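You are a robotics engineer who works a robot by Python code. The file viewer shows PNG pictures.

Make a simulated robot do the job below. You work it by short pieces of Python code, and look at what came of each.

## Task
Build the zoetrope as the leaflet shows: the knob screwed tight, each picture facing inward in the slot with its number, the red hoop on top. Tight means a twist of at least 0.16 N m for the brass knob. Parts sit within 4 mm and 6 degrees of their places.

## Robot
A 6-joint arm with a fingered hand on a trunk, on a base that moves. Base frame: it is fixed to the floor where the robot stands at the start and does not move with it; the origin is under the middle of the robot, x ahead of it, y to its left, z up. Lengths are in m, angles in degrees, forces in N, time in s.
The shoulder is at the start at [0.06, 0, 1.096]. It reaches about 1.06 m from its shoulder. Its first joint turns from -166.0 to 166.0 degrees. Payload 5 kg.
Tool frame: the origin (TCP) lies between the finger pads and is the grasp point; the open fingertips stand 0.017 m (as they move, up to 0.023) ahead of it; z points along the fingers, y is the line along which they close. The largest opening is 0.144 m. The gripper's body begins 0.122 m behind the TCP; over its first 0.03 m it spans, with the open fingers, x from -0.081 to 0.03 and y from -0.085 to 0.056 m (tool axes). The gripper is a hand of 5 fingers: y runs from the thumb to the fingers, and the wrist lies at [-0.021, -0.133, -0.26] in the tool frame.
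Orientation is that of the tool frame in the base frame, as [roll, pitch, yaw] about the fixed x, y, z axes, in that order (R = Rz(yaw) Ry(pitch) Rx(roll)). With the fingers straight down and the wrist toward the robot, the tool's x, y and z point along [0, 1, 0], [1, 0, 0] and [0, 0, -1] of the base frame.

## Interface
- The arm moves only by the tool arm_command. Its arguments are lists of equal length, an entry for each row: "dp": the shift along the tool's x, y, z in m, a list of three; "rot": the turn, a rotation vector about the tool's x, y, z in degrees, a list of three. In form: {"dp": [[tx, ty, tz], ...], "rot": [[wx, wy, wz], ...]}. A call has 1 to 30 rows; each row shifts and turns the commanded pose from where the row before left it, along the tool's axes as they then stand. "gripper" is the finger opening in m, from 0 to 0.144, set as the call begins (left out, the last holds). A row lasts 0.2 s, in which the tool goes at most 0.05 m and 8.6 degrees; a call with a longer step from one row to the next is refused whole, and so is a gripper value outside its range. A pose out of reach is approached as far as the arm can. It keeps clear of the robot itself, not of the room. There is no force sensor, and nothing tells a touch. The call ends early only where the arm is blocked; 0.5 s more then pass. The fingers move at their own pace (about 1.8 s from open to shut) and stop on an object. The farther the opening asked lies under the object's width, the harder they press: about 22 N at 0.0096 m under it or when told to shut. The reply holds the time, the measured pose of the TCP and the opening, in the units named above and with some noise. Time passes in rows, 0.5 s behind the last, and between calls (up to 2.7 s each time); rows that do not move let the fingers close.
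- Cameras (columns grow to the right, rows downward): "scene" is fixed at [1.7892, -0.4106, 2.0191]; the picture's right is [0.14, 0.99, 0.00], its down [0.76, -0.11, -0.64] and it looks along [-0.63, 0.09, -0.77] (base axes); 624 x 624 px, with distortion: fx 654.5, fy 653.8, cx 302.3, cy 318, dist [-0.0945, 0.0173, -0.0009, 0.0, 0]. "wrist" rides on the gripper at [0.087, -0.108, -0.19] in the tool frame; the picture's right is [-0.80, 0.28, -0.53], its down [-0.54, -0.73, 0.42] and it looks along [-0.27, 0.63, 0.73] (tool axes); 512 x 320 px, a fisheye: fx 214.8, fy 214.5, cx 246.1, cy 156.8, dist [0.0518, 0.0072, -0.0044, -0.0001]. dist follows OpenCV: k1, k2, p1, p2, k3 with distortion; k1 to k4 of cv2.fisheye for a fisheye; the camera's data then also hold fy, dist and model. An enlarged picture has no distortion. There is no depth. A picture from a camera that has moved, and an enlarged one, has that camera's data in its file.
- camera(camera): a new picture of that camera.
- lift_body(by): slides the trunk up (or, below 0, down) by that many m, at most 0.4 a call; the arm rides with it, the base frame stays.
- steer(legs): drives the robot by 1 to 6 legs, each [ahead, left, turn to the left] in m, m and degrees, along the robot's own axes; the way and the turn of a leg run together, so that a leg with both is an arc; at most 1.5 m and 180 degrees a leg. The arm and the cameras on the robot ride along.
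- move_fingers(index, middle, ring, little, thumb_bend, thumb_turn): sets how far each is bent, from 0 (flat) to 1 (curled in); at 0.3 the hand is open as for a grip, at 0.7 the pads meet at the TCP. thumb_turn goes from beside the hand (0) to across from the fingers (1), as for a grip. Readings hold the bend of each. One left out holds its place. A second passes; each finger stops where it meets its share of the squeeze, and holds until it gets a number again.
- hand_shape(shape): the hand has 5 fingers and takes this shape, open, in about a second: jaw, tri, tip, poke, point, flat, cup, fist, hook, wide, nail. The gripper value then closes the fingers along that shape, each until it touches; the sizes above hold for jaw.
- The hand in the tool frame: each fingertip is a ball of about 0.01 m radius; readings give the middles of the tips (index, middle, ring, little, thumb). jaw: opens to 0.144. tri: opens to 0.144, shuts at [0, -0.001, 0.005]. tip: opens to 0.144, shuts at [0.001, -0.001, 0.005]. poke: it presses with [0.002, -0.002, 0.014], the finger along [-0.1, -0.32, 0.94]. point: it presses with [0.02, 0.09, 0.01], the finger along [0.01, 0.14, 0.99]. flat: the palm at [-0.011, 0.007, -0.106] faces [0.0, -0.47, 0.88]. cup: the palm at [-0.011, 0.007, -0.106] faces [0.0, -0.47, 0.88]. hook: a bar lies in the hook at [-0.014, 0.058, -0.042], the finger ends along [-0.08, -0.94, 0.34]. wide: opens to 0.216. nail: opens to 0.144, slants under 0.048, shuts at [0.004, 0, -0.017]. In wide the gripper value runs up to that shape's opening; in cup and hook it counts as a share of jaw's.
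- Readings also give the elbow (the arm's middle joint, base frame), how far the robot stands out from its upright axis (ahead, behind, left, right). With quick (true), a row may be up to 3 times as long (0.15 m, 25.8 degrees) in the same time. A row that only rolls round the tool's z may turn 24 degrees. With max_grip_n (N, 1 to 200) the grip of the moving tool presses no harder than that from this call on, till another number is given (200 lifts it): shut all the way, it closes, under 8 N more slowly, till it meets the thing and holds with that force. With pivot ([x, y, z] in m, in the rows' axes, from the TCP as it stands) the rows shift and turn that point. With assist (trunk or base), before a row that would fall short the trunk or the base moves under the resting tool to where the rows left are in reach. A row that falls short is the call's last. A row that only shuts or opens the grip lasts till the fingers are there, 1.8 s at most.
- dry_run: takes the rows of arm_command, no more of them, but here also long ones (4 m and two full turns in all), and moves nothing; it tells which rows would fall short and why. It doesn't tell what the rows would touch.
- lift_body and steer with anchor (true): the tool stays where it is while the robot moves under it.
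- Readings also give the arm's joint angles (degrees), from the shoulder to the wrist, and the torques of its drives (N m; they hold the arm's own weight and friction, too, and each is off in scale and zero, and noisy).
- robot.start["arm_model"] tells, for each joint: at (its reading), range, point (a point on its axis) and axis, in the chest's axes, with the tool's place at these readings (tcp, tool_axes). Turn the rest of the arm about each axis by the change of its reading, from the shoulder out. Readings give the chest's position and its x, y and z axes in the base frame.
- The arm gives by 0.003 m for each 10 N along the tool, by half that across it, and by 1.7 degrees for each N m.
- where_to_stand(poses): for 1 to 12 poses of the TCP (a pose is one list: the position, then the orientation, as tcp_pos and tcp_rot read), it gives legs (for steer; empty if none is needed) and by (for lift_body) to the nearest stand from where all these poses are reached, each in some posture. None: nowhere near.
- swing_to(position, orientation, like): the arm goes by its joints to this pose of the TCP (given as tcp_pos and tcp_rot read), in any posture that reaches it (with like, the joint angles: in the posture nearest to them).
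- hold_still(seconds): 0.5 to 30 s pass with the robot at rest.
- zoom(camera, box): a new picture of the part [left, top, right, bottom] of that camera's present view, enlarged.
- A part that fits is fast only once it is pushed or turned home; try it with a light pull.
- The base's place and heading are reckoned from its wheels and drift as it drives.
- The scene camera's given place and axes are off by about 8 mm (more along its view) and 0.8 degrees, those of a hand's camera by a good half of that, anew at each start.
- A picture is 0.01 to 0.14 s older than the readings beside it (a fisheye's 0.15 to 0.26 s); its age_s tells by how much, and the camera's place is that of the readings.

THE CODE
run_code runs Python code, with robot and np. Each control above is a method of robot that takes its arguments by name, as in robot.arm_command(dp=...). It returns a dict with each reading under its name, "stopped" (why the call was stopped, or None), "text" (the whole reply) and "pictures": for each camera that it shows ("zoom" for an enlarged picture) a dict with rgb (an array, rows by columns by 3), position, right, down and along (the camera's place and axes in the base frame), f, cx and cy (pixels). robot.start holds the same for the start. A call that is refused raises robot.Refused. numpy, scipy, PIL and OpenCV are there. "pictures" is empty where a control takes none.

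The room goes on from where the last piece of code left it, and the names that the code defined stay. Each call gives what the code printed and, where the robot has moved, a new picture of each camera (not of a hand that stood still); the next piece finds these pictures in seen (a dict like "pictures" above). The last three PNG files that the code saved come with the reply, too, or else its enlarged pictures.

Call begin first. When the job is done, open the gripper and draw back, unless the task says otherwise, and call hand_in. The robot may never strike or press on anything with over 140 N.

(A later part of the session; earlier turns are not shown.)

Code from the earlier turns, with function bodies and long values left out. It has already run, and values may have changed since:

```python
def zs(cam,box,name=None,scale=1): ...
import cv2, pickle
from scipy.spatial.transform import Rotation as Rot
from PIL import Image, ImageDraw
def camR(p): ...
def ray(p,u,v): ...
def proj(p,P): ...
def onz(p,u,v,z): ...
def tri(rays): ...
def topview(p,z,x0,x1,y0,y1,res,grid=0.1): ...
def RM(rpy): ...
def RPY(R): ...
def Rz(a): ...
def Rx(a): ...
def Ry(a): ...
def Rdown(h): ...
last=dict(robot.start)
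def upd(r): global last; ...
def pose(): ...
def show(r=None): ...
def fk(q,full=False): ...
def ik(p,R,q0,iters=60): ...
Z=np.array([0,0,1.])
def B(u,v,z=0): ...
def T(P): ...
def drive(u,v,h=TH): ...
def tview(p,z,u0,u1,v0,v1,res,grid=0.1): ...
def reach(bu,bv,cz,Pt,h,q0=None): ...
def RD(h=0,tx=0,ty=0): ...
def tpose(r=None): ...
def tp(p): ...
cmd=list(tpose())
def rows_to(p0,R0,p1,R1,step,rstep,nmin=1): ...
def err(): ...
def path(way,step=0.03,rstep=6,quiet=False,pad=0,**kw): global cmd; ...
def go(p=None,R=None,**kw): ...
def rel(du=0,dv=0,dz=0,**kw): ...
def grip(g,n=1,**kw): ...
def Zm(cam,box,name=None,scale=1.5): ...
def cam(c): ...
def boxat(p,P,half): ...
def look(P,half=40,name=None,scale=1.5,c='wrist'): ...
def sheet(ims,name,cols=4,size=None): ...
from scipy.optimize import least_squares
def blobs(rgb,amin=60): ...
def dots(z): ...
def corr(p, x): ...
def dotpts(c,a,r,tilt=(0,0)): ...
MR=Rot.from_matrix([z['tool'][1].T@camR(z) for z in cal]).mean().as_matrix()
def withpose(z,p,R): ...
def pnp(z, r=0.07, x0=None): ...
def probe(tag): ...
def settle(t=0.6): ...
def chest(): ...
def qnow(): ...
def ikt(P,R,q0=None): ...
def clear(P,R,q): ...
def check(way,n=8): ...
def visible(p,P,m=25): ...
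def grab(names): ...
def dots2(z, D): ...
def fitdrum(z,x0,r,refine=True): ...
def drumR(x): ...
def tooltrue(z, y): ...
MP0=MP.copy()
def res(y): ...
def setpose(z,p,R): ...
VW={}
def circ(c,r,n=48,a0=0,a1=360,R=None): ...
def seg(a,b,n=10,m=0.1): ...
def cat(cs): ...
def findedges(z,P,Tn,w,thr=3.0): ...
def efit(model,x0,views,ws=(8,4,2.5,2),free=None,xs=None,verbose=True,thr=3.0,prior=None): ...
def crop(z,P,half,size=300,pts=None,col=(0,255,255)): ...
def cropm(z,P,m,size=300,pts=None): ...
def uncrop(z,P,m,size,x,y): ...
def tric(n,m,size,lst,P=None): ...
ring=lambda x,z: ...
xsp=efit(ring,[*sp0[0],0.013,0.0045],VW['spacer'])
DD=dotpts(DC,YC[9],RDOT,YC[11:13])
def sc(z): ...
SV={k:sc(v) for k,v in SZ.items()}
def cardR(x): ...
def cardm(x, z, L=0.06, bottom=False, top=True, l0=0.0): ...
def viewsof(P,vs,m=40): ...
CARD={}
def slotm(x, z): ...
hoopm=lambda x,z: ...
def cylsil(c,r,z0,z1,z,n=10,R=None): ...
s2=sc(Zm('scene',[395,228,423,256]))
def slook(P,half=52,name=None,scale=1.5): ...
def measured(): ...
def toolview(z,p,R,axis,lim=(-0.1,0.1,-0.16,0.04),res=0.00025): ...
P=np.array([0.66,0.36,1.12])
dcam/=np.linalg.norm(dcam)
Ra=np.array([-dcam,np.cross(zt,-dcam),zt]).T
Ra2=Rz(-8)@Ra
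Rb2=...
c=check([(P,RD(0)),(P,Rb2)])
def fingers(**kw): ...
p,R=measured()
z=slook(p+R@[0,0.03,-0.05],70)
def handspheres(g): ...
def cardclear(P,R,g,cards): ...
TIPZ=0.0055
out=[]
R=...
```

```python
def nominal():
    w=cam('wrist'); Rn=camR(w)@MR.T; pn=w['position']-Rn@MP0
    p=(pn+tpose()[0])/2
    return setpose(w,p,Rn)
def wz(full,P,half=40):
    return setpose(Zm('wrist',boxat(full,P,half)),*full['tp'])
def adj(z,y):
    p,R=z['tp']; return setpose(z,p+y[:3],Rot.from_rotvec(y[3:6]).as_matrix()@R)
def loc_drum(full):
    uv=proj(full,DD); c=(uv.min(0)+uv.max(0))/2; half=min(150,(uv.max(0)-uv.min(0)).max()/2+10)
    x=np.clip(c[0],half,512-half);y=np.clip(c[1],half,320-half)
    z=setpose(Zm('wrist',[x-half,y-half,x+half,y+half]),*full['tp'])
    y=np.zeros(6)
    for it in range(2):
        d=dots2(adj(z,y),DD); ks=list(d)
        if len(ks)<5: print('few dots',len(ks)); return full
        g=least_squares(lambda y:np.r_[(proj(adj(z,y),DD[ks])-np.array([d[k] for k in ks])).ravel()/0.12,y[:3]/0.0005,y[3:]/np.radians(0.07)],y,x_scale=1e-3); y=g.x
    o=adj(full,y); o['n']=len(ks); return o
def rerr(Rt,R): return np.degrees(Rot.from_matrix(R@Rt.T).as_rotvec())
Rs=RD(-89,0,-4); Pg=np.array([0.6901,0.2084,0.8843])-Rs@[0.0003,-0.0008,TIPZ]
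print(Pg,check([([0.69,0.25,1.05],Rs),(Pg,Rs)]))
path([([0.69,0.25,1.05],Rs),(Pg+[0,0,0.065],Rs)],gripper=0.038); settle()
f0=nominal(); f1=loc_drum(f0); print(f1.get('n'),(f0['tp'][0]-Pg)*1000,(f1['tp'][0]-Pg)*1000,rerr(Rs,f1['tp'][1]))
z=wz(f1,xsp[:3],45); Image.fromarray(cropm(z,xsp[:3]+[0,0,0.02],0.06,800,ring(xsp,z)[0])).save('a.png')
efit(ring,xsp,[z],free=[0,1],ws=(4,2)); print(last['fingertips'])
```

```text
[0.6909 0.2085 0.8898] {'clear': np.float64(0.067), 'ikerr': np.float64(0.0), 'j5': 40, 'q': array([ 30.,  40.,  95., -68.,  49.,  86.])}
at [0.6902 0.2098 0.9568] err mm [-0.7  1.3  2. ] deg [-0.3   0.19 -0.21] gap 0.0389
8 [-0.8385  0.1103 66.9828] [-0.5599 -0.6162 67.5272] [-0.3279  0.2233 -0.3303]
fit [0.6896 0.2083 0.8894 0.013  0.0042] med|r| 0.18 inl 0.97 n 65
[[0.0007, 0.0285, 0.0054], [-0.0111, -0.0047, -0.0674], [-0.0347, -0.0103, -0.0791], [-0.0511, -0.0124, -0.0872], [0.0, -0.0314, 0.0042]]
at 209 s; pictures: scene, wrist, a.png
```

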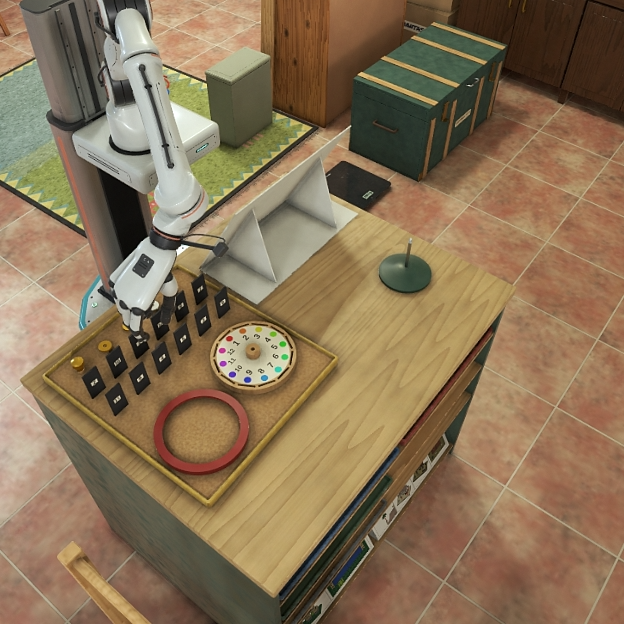

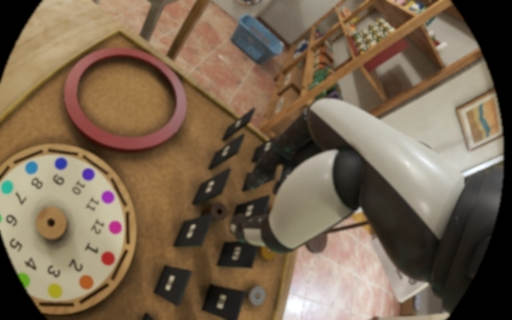

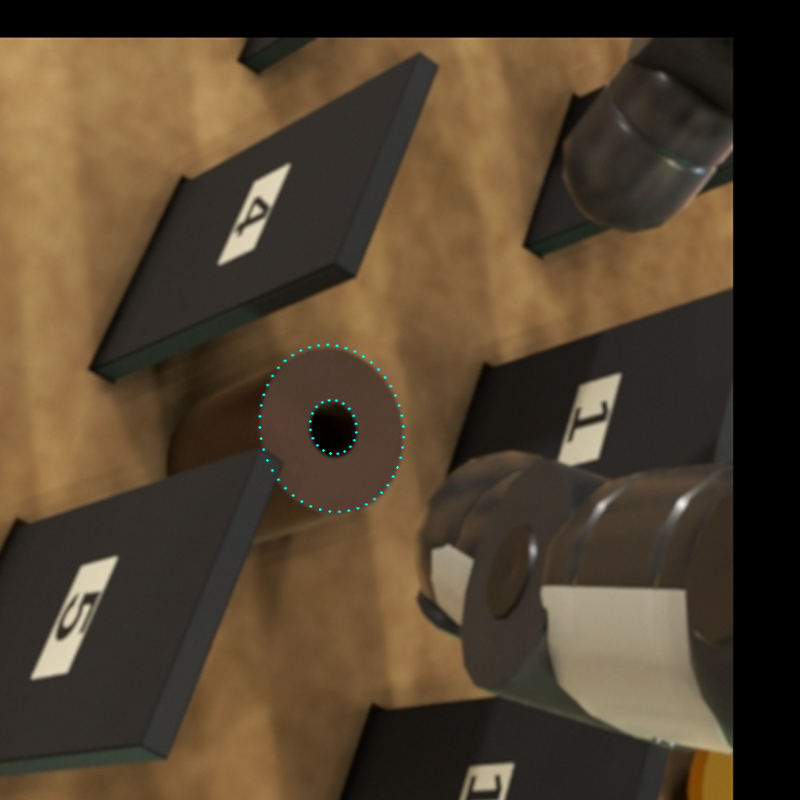

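```python
cmd[0]=cmd[0]+np.array([-0.0002,-0.0002,0.0020]); cmd[1]=Rz(-0.2)@cmd[1]
def servo(P,R,loc,tol=0.0005,n=4,gain=0.8,wz_=0.6):
    for i in range(n):
        settle(0.5); f=loc(nominal()); e=np.array(P)-f['tp'][0]
        print('  servo e',(e*1000).round(2),rerr(R,f['tp'][1]).round(2))
        if np.linalg.norm(e*[1,1,wz_])<tol or i==n-1: break
        go(cmd[0]+gain*e,quiet=True)
    return f
go(Pg+[0,0,0.03],Rs,step=0.01); go(Pg+[0,0,0.012],Rs,step=0.006)
f=servo(Pg+[0,0,0.012],Rs,loc_drum)
z=wz(f,xsp[:3],50); s=slook(xsp[:3]+[0,0,0.03],40)
sheet([cropm(z,xsp[:3]+[0,0,0.02],0.06,700,ring(xsp,z)[0]),cropm(s,xsp[:3]+[0,0,0.03],0.08,700)],'a.png',2)
```

```text
at [0.691  0.2074 0.9212] err mm [ 0.1 -1.1  1.4] deg [-0.4   0.09 -0.21] gap 0.0389
at [0.6909 0.2087 0.9034] err mm [-0.   0.2  1.6] deg [-0.4   0.09 -0.21] gap 0.0389
  servo e [-0.6   1.16 -1.11] [-0.45  0.2  -0.34]
  servo e [0.43 0.99 0.32] [-0.43  0.16 -0.35]
  servo e [ 0.17 -0.57 -0.14] [-0.46  0.24 -0.37]
  servo e [ 0.45  0.34 -0.19] [-0.41  0.17 -0.36]
at 215 s; pictures: scene, wrist, a.png
```

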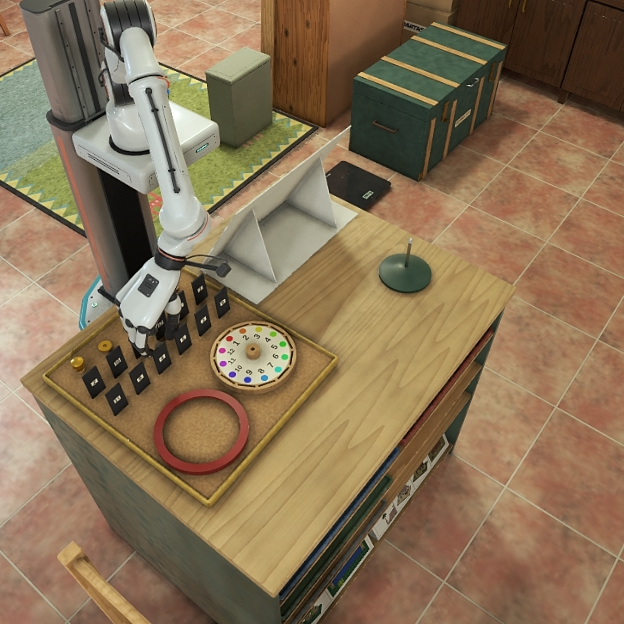

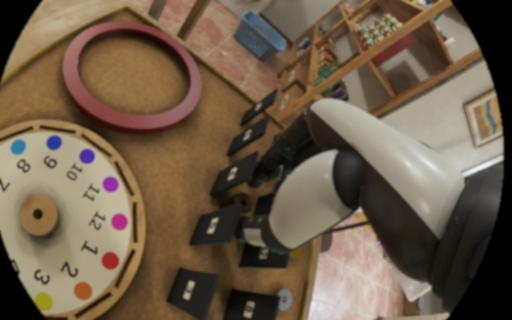

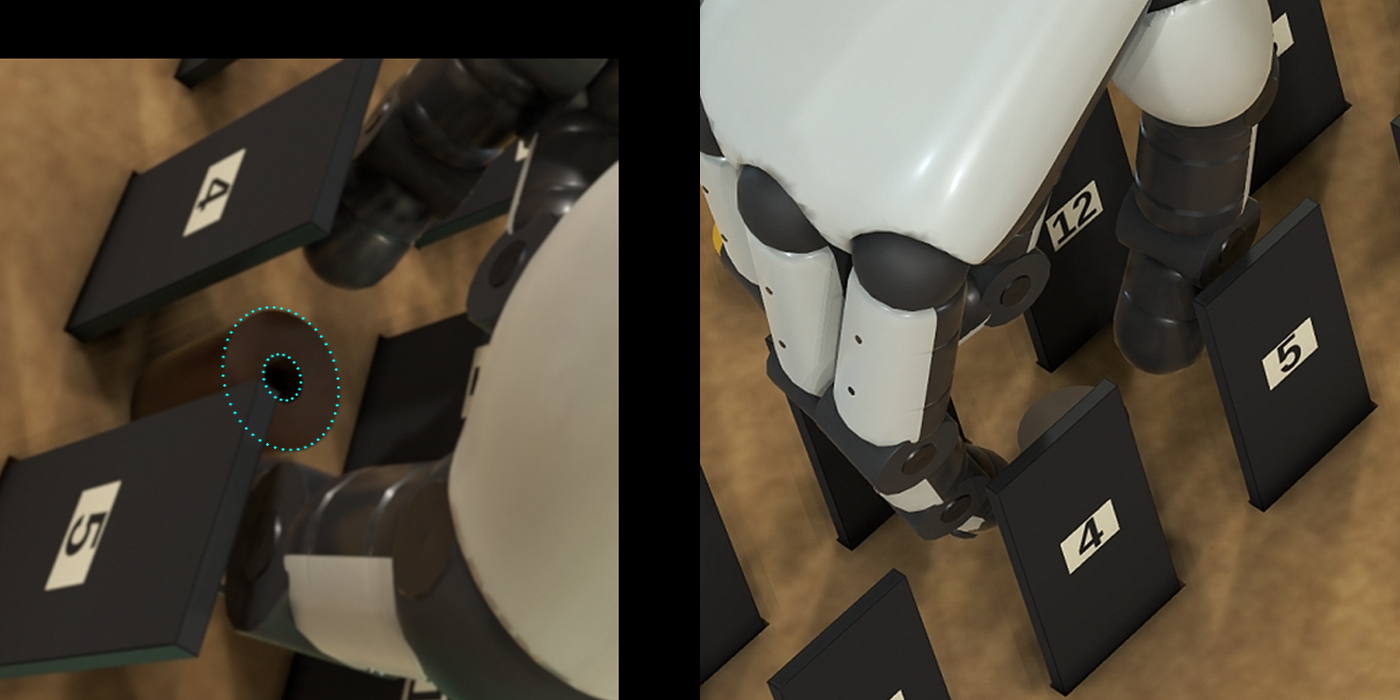

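```python
rel(dz=-0.012,step=0.004)
f=servo(Pg,Rs,loc_drum,tol=0.0007,n=2)
grip(0.0,10,max_grip_n=8); settle()
f=loc_drum(nominal()); print((f['tp'][0]-Pg)*1000); GRASP=f['tp']
z=wz(f,xsp[:3],45); s=slook(xsp[:3]+[0,0,0.03],40)
sheet([cropm(z,xsp[:3]+[0,0,0.0],0.04,700,ring(xsp,z)[0]),cropm(s,xsp[:3]+[0,0,0.01],0.06,700)],'a.png',2)
```

```text
at [0.691  0.2093 0.8889] err mm [ 0.1 -0.5 -0.2] deg [-0.4   0.09 -0.21] gap 0.0389
  servo e [0.12 0.35 0.06] [-0.38  0.19 -0.33]
gap 0.021 tips [0.0009, 0.0203, 0.0054] [-0.0117, -0.0029, -0.0824] [0.0, -0.0216, 0.004] err [ 0.3 -0.5 -0.1]
[-0.1531 -0.2954 -0.2021]
at 219 s; pictures: scene, wrist, a.png
```

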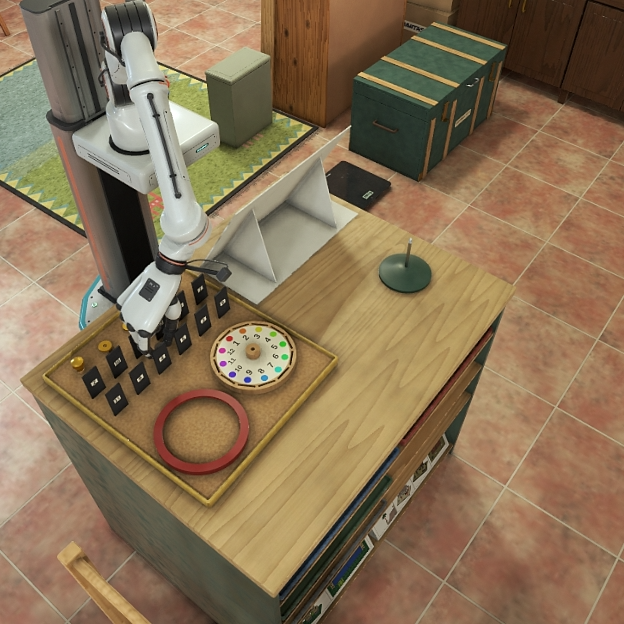

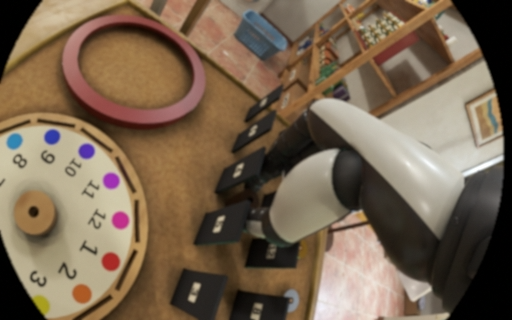

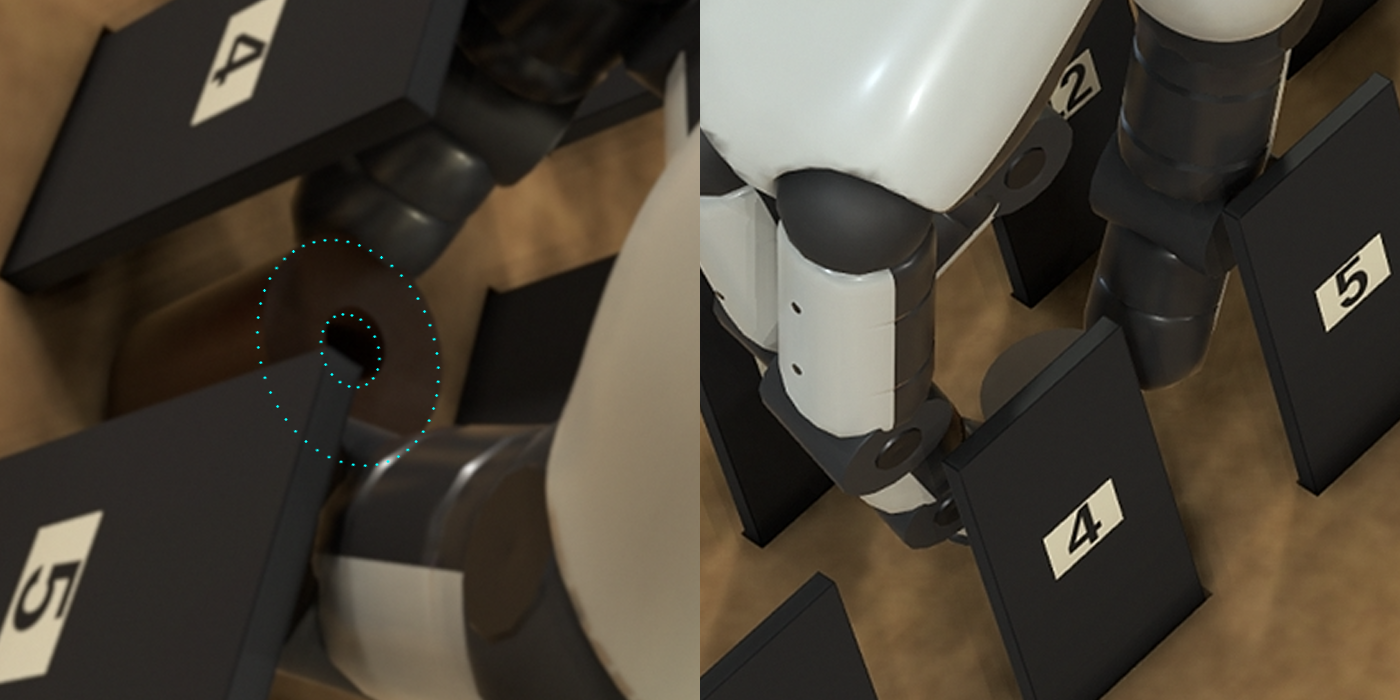

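```python
rel(dz=0.02,step=0.005); rel(dz=0.12,step=0.015); settle()
f=loc_drum(nominal()); p,R=f['tp']
def intool(G,P): return G[1].T@(np.array(P)-G[0])
cS=intool(GRASP,xsp[:3]); aS=GRASP[1].T@Z
c=p+R@cS
def axR(tx,ty): return Rot.from_rotvec(np.radians([tx,ty,0])).as_matrix()
def spm(x,z):
    R=axR(x[3],x[4]); o=R.T@(z['position']-x[:3]); az=np.degrees(np.arctan2(o[1],o[0]))
    return cat([circ(x[:3],0.013,48,R=R),circ(x[:3],0.0042,20,R=R),cylsil(x[:3],0.013,-0.002,-x[5],z,12,R),circ(x[:3]-R@Z*x[5],0.013,20,az-80,az+80,R)])
z=wz(f,c,40); s=slook(c,30)
x=efit(spm,[*c,0,0,0.035],[z,s],xs=[1e-3]*3+[1,1,1e-3],ws=(10,6,3,2))
print((x[:3]-c)*1000)
sheet([cropm(z,c-[0,0,0.01],0.04,700,spm(x,z)[0]),cropm(s,c-[0,0,0.01],0.04,700,spm(x,s)[0])],'a.png',2)
```

```text
at [0.6912 0.2093 0.9109] err mm [ 0.3 -0.4  1.8] deg [-0.4   0.09 -0.21] gap 0.021
at [0.6914 0.2103 1.03  ] err mm [0.5 0.6 0.9] deg [-0.4   0.19 -0.31] gap 0.0208
fit [ 0.6911  0.2104  1.03   -0.0227  0.5619  0.0331] med|r| 0.44 inl 0.68 n 152
[0.3838 0.928  0.3102]
at 223 s; pictures: scene, wrist, a.png
```

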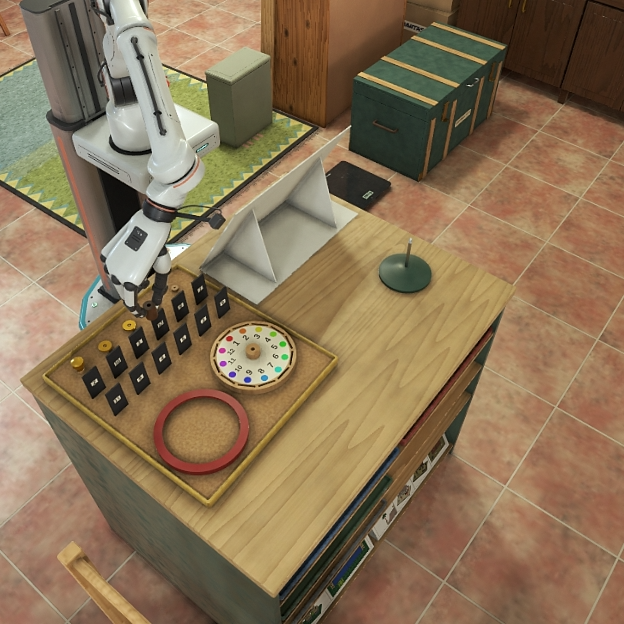

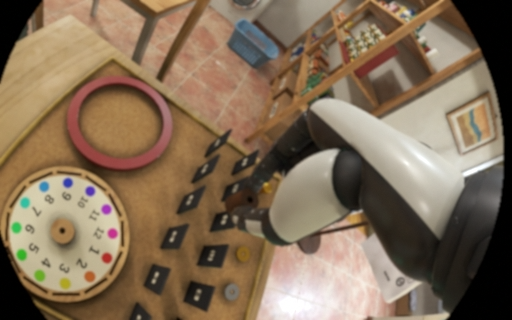

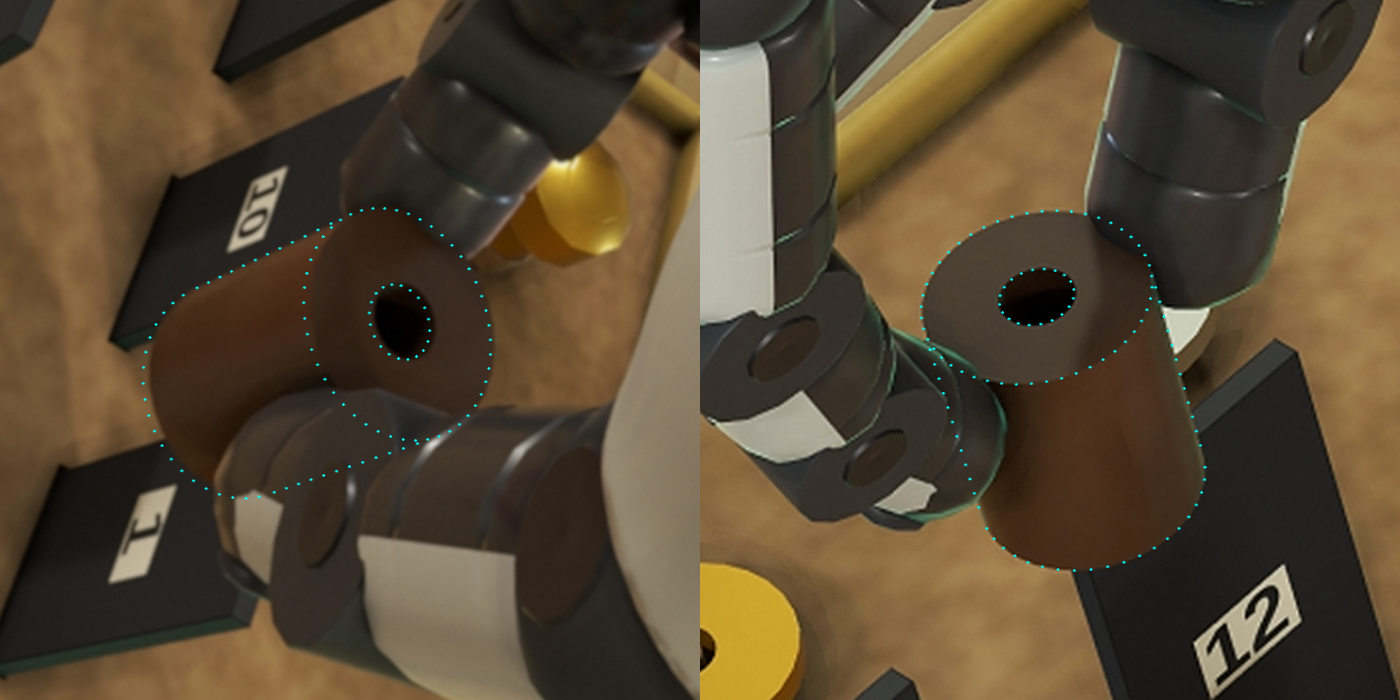

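```python
SP=np.array([0.1277,0.4814,0.962]); LS=0.033
Rp=RD(10,0,-4)
Pp=SP+[0,0,0.03+LS]-Rp@cS
way=[([0.60,0.42,1.06],RD(-20,0,-4)),([0.40,0.48,1.06],Rp),([Pp[0],Pp[1],1.06],Rp),(Pp,Rp)]
c=check(way);print(c, check(way+[(Pp-[0,0,0.11],Rp)]))
assert c['clear']>0.04 and c['ikerr']<1e-3
path(way,step=0.025,rstep=5); settle()
f=nominal(); zb=wz(f,SP-[0,0,0.09],62); z=wz(f,SP+[0,0,0.02],45); s=slook(SP+[0,0,0.02],40)
sheet([zb,z,cv2.resize(s['rgb'],(512,512))],'a.png',3)
```

```text
{'clear': np.float64(0.134), 'ikerr': np.float64(0.0), 'j5': 36, 'q': array([-10.,  42.,  70., -16.,  36.,  -6.])} {'clear': np.float64(0.075), 'ikerr': np.float64(0.0), 'j5': 23, 'q': array([-10.,  49.,  74., -16.,  23.,   1.])}
at [0.1266 0.4819 1.027 ] err mm [-1.3 -0.2  1.8] deg [-0.13  0.18 -0.01] gap 0.0209
at 233 s; pictures: scene, wrist, a.png
```

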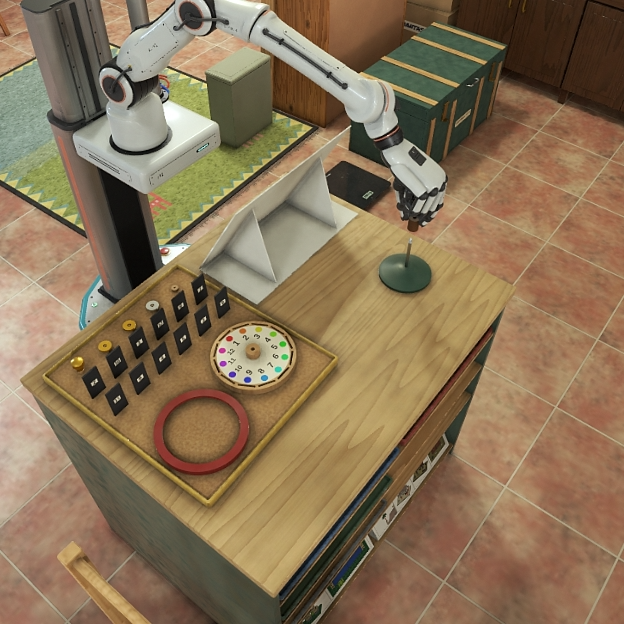

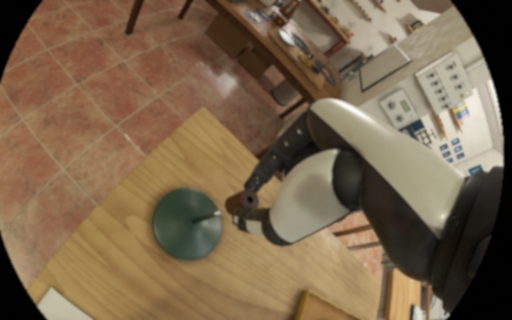

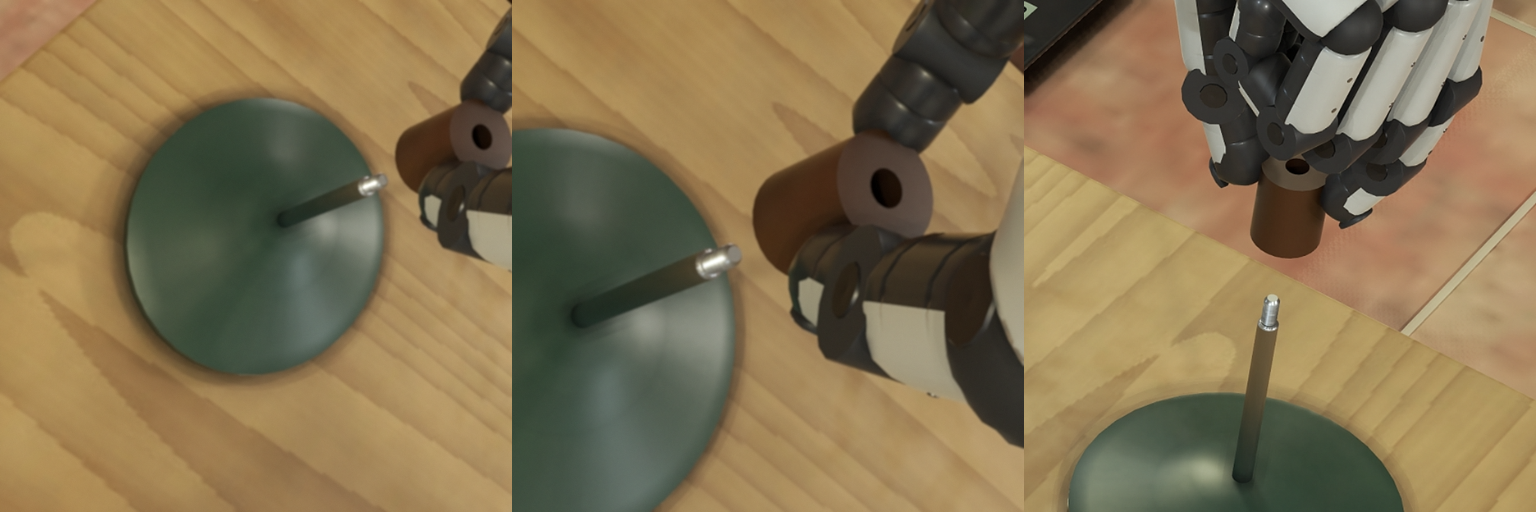

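```python
def azim(c,z): o=z['position']-np.array(c); return np.degrees(np.arctan2(o[1],o[0]))
def basem(x,z):
    az=azim(x[:3],z); return cat([circ(x[:3],x[3],40,az+100,az+260),circ([x[0],x[1],x[4]],x[3],24,az-70,az+70)])
vs=[VW['spindle'][i] for i in (0,1,2,4,6,7)]
xb=efit(basem,[0.1277,0.4814,0.856,0.065,0.848],vs+[SV['c']]*3,ws=(12,8,4,2.5,2))
def tipm(x,z):
    return cat([cylsil([x[0],x[1],0],0.004,0.880,0.944,z,16),cylsil([x[0],x[1],0],0.003,0.951,0.959,z,4),circ(x[:3],0.002,10)])
xt=efit(tipm,SP,[s2,s2,s]+vs,ws=(3,2))
sheet([cropm(v,SP-[0,0,0.07],0.09,500,np.r_[basem(xb,v)[0],tipm(xt,v)[0]]) for v in (SV['c'],vs[1],zb)]+[cropm(v,SP-[0,0,0.005],0.02,500,tipm(xt,v)[0]) for v in (s2,vs[1],z)],'a.png',3)
```

```text
fit [0.1284 0.4814 0.8495 0.0657 0.8494] med|r| 0.26 inl 0.88 n 542
fit [0.1277 0.4816 0.9619] med|r| 0.51 inl 0.68 n 446
at 233 s; pictures: a.png
```

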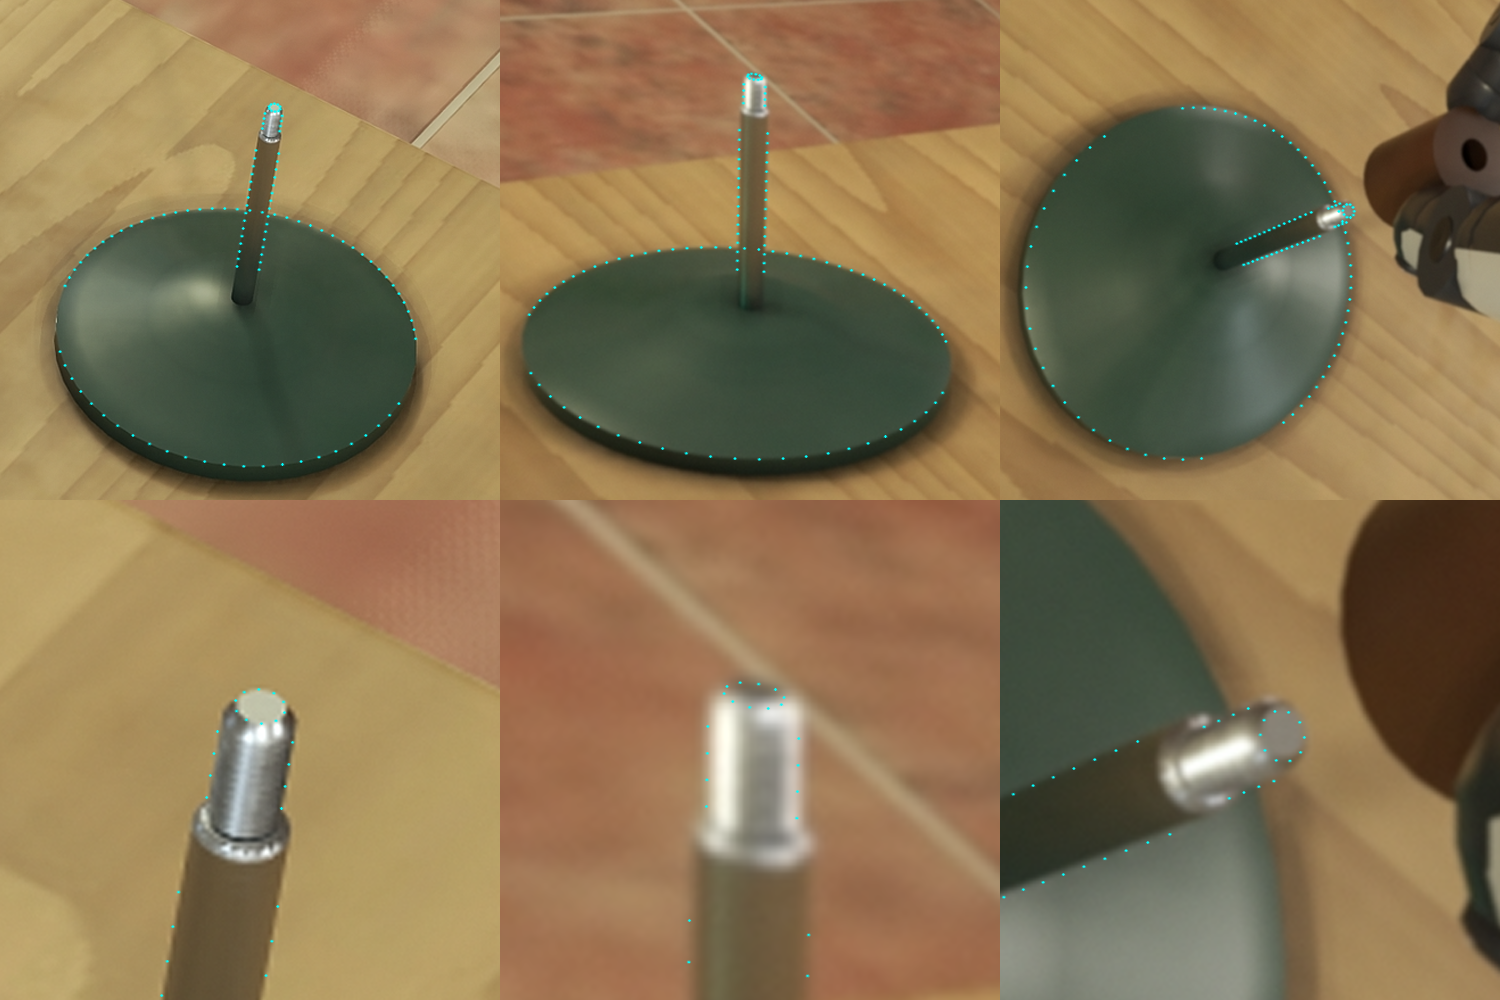

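```python
def jfit(terms,x0,sig,ws=(5,3,2),thr=3.0,verbose=False,pxs=0.5):
    # terms: (z,model); wrist views (with 'tp') ride on x[:6]; sig: prior sigmas (0: fixed)
    x=np.array(x0,float); x00=x.copy(); sig=np.array(sig,float); free=np.nonzero(sig>0)[0]
    def vw(z,x): return adj(z,x[:6]) if 'tp' in z else z
    for z,m in terms:
        if '_f' not in z: z['_f']=cv2.GaussianBlur(z['rgb'].astype(np.float32),(0,0),0.7)
    for w in ws:
        obs=[findedges(vw(z,x),*m(x,vw(z,x)),w,thr) for z,m in terms]
        c=max(0.5,w/5)
        def raw(xx): return [(((proj(vw(z,xx),m(xx,vw(z,xx))[0])-e)*n).sum(1))[ok] for (z,m),(e,n,ok) in zip(terms,obs)]
        def rs(y):
            xx=x.copy();xx[free]=y; r=np.concatenate(raw(xx))
            return np.r_[np.sign(r)*c*np.sqrt(np.log1p((r/c)**2))/pxs,(y-x00[free])/sig[free]]
        g=least_squares(rs,x[free],x_scale=sig[free],max_nfev=25); x[free]=g.x
    q=[(len(r),round(float(np.mean(np.abs(r)<0.8)),2) if len(r) else 0) for r in raw(x)]
    if verbose: print('jfit',q)
    return x,q
SP=np.array([0.1277,0.4815,0.9619])
def standm(x,z,ztop=0.944,zbot=0.880,tip=True):
    E=[cylsil([SP[0],SP[1],0],0.004,zbot,ztop,z,16)]
    if tip: E+=[circ(SP,0.002,10)]
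    return cat(E)
def rimm(x,z): return circ([0.1280,0.4815,0.8495],0.0657,60)
SIGP=[0.0005]*3+[np.radians(0.07)]*3
def meas_sp(show=None,tip=True,ztop=0.944):
    settle(0.5); f=nominal(); p,R=f['tp']; c=p+R@cS
    z=wz(f,(c+SP)/2-[0,0,0.02],45); zb=wz(f,SP-[0,0,0.11],60); s=slook(c-[0,0,0.02],30)
    a=R@aS; x0=np.r_[np.zeros(6),c,np.degrees(-a[1]),np.degrees(a[0])]
    m=lambda x,z:spm(np.r_[x[6:11],LS],z)
    terms=[(z,m),(s,m),(z,lambda x,z:standm(x,z,ztop=ztop,tip=tip)),(zb,rimm)]
    x,q=jfit(terms,x0,SIGP+[0.002]*3+[2,2],ws=(7,4,2.5,2))
    bot=x[6:9]-axR(*x[9:11])@Z*LS; pp,RR=adj(z,x[:6])['tp']
    print('bottom-SP',((bot-SP)*1000).round(2),'top-SP',((x[6:9]-SP)*1000).round(2),'tilt',x[9:11].round(2),'tool corr',(x[:3]*1000).round(2),'in tool',(intool((pp,RR),x[6:9])*1000).round(2),q)
    if show:
        za=adj(z,x[:6]); sheet([cropm(za,bot,0.04,600,np.r_[m(x,za)[0],standm(x,za)[0]]),cropm(s,bot,0.04,600,np.r_[m(x,s)[0],standm(x,s)[0]])],show,2)
    return x,bot,(pp,RR)
x,bot,G=meas_sp()
cS=intool(G,x[6:9]); aS=G[1].T@(axR(*x[9:11])@Z)
go(cmd[0]+(SP+[0,0,0.004]-bot),step=0.006)
x,bot,G=meas_sp('a.png')
```

```text
bottom-SP [-0.78  0.7  31.54] top-SP [-0.58  1.18 64.54] tilt [-0.83  0.34] tool corr [ 0.35  0.29 -0.3 ] in tool [ 0.09  0.23 -0.15] [(94, 0.84), (84, 0.89), (41, 0.68), (60, 0.85)]
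at [0.1276 0.4814 0.9988] err mm [-1.  -0.1  1.2] deg [-0.13  0.18 -0.01] gap 0.0209
bottom-SP [ 0.66 -0.57  3.74] top-SP [ 0.87 -0.11 36.73] tilt [-0.8   0.37] tool corr [ 0.41  0.19 -0.17] in tool [0.08 0.35 0.08] [(91, 0.87), (78, 0.9), (32, 0.84), (55, 0.93)]
at 235 s; pictures: scene, wrist, a.png
```

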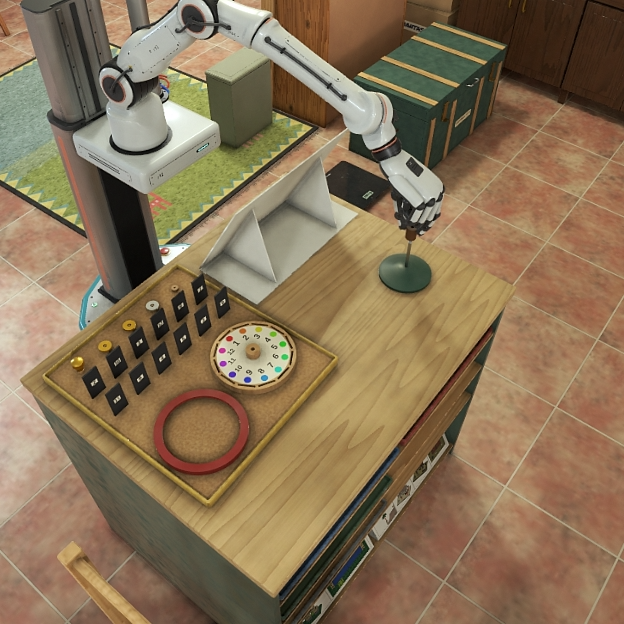

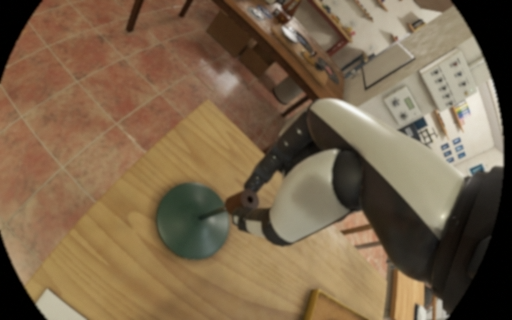

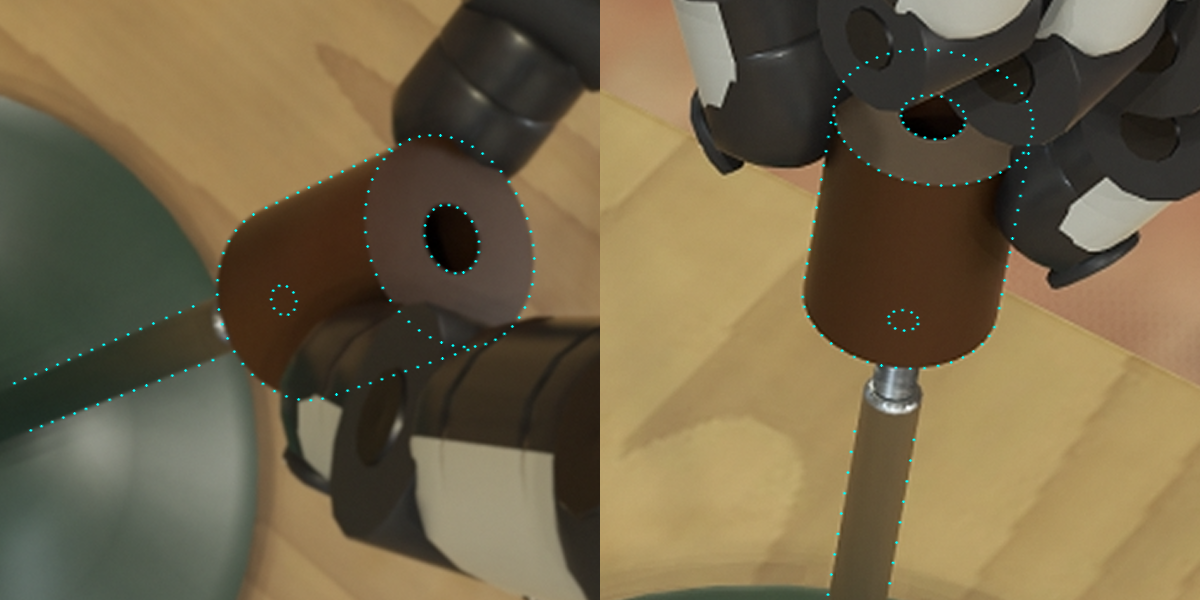

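```python
def moveobj(pt,target,drot=(0,0,0),**kw):
    # rigid move of the hand so that point pt goes to target, turned by drot (deg, table axes) about it
    dR=Rot.from_rotvec(np.radians(drot)).as_matrix(); Rn=dR@cmd[1]
    return go(np.array(target)+dR@(cmd[0]-np.array(pt)),Rn,**kw)
moveobj(bot,SP+[0,0,0.002],(-x[9],-x[10],0))
x,bot,G=meas_sp(tip=False)
if np.linalg.norm((bot-SP)[:2])<0.0013:
    moveobj(bot,SP+[0,0,-0.011],step=0.003)
    x,bot,G=meas_sp('a.png',tip=False,ztop=0.925)
```

```text
at [0.1273 0.4827 0.9966] err mm [-0.4  1.2  0.7] deg [-0.1   0.39 -0.25] gap 0.0209
bottom-SP [-0.19  0.43  2.03] top-SP [-0.02  0.52 35.03] tilt [-0.15  0.29] tool corr [-0.21 -0.16 -0.1 ] in tool [ 0.1   0.21 -0.13] [(90, 0.88), (83, 0.86), (32, 0.66), (59, 0.86)]
at [0.1279 0.4805 0.9845] err mm [-0.1 -0.6  1.6] deg [-0.19  0.37 -0.26] gap 0.0209
bottom-SP [  0.1    0.18 -11.37] top-SP [ 0.28  0.3  21.63] tilt [-0.22  0.32] tool corr [ 1.35  0.13 -0.67] in tool [ 0.28  0.18 -0.18] [(91, 0.78), (77, 0.9), (32, 0.91), (53, 0.91)]
at 238 s; pictures: scene, wrist, a.png
```

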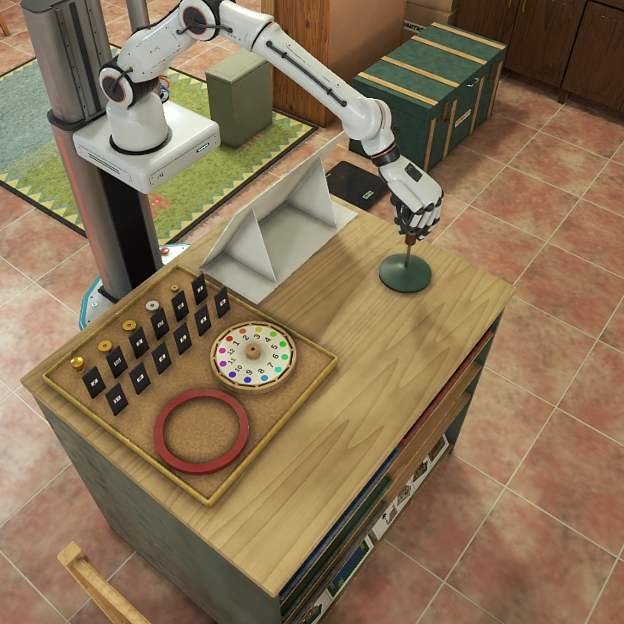

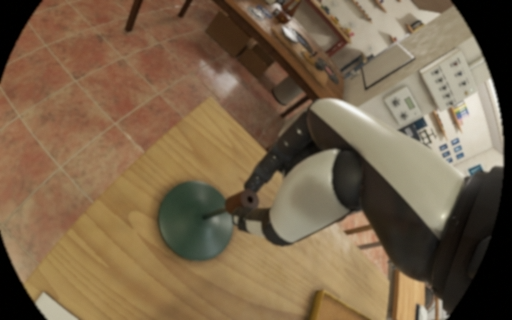

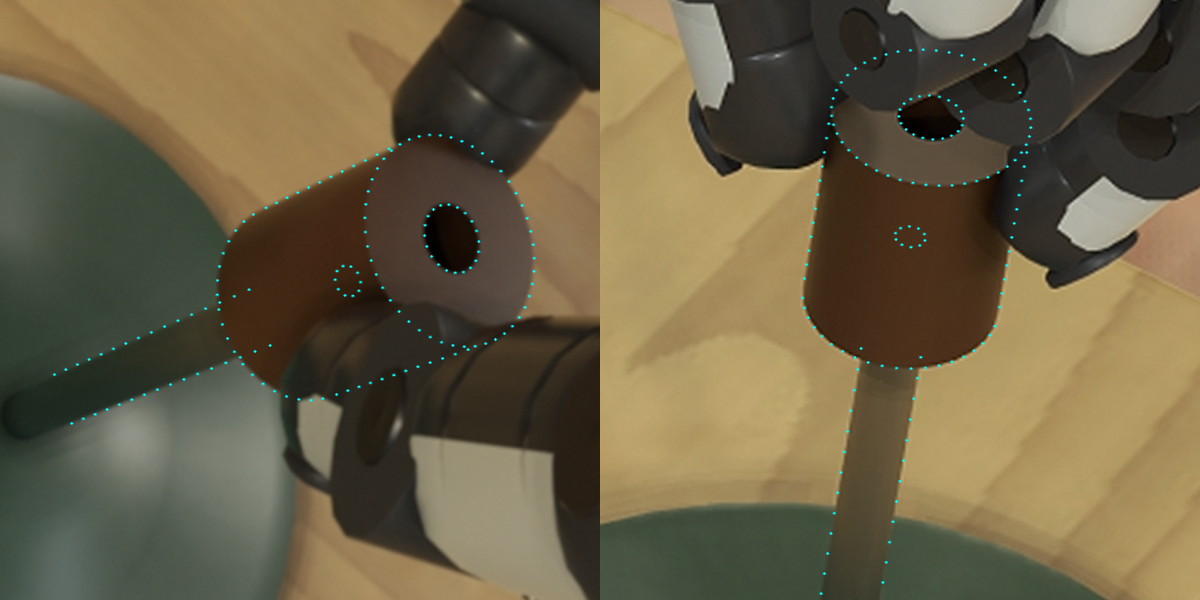

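```python
for dz in (-0.005,-0.006,-0.02):
    z0=bot[2]; rel(dz=dz,step=0.002 if dz>-0.01 else 0.004)
    x,bot,G=meas_sp('a.png',tip=False,ztop=0.91 if dz>-0.01 else 0.895)
    if abs(bot[2]-z0-dz)>0.002: print('not following');break
```

```text
at [0.1275 0.482  0.98  ] err mm [-0.4  0.9  2.1] deg [-0.19  0.37 -0.26] gap 0.0209
bottom-SP [  0.46   0.08 -15.48] top-SP [ 0.62  0.26 17.52] tilt [-0.32  0.27] tool corr [ 0.65 -0.53 -0.11] in tool [0.11 0.38 0.11] [(93, 0.82), (78, 0.9), (32, 0.62), (53, 0.85)]
at [0.1267 0.4815 0.9731] err mm [-1.2  0.4  1.2] deg [-0.1   0.39 -0.25] gap 0.0209
bottom-SP [  0.48   0.15 -22.42] top-SP [-0.6  -0.04 10.56] tilt [ 0.34 -1.88] tool corr [ 0.74 -0.15 -0.68] in tool [ 0.37  0.22 -0.26] [(89, 0.81), (79, 0.81), (32, 0.91), (56, 0.88)]
at [0.1262 0.4807 0.9513] err mm [-1.7 -0.4 -0.6] deg [-0.19  0.37 -0.16] gap 0.0203
bottom-SP [  0.12   0.52 -43.55] top-SP [ -0.11   0.5  -10.55] tilt [ 0.03 -0.4 ] tool corr [ 0.9   0.56 -0.79] in tool [ 0.23  0.24 -0.06] [(86, 0.65), (76, 0.82), (32, 0.5), (51, 0.92)]
at 243 s; pictures: scene, wrist, a.png
```

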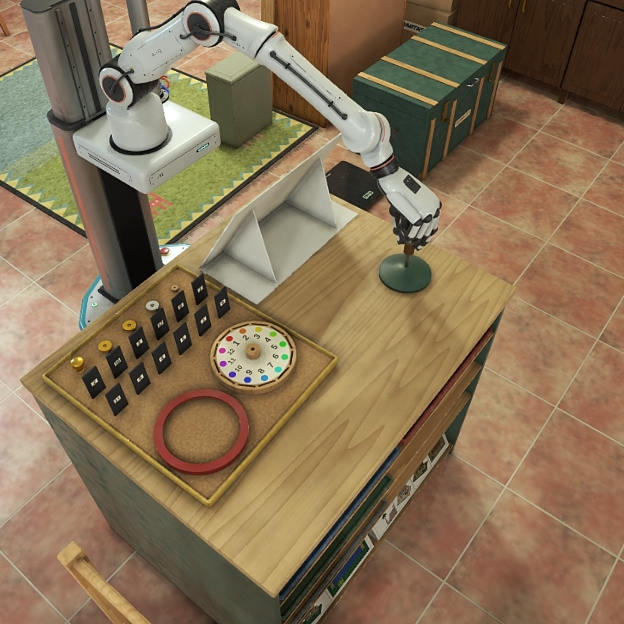

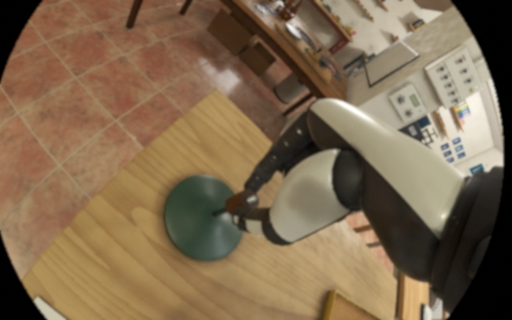

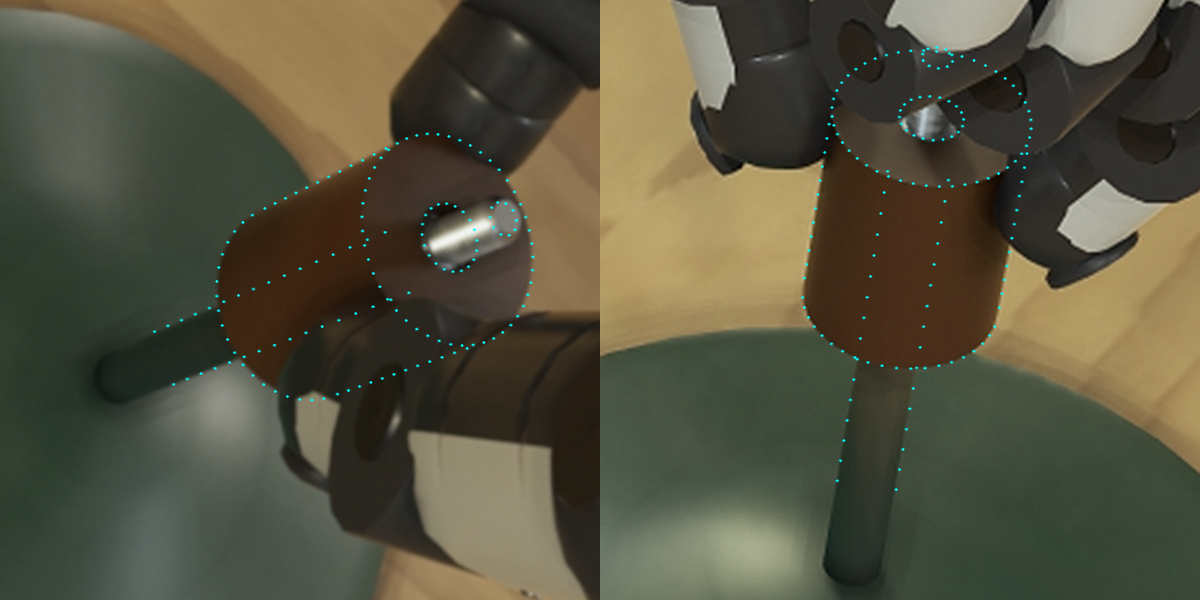

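```python
def pinchpt(G=None):
    p,R=(cmd if G is None else G); return p+R@np.array([0.0004,-0.0005,TIPZ])
def tilt_to(Rn,dz=0,**kw):
    c=pinchpt(); return go(c+[0,0,dz]-Rn@np.array([0.0004,-0.0005,TIPZ]),Rn,**kw)
tilt_to(cmd[1]@Ry(14),-0.008,step=0.003,rstep=2)
aS=cmd[1].T@Z; cS=np.array([0.0004,0.0002,TIPZ])+aS*0.0055
x,bot,G=meas_sp('a.png',tip=False,ztop=0.893)
go(cmd[0]+np.r_[(SP-pinchpt(G))[:2]*0.5,0.885-bot[2]],step=0.004)
settle(); f=nominal(); s=slook(SP-[0,0,0.06],35); z=wz(f,SP-[0,0,0.04],45)
sheet([cropm(z,SP-[0,0,0.05],0.05,600),cropm(s,SP-[0,0,0.07],0.05,600,[[SP[0],SP[1],h] for h in (0.87,0.86)])],'b.png',2)
```

```text
at [0.1287 0.4815 0.9438] err mm [-0.5  0.2  0.1] deg [-0.28  0.26 -0.09] gap 0.0203
bottom-SP [ -0.03   0.23 -51.42] top-SP [  0.47   0.18 -18.42] tilt [0.09 0.87] tool corr [ 0.76  0.2  -0.6 ] in tool [ 1.42  0.18 -0.28] [(73, 0.68), (47, 0.62), (18, 0.22), (51, 0.94)]
at [0.1293 0.482  0.9189] err mm [0.4 0.5 0.7] deg [-0.28  0.26 -0.09] gap 0.0202
at 247 s; pictures: scene, wrist, a.png, b.png
```

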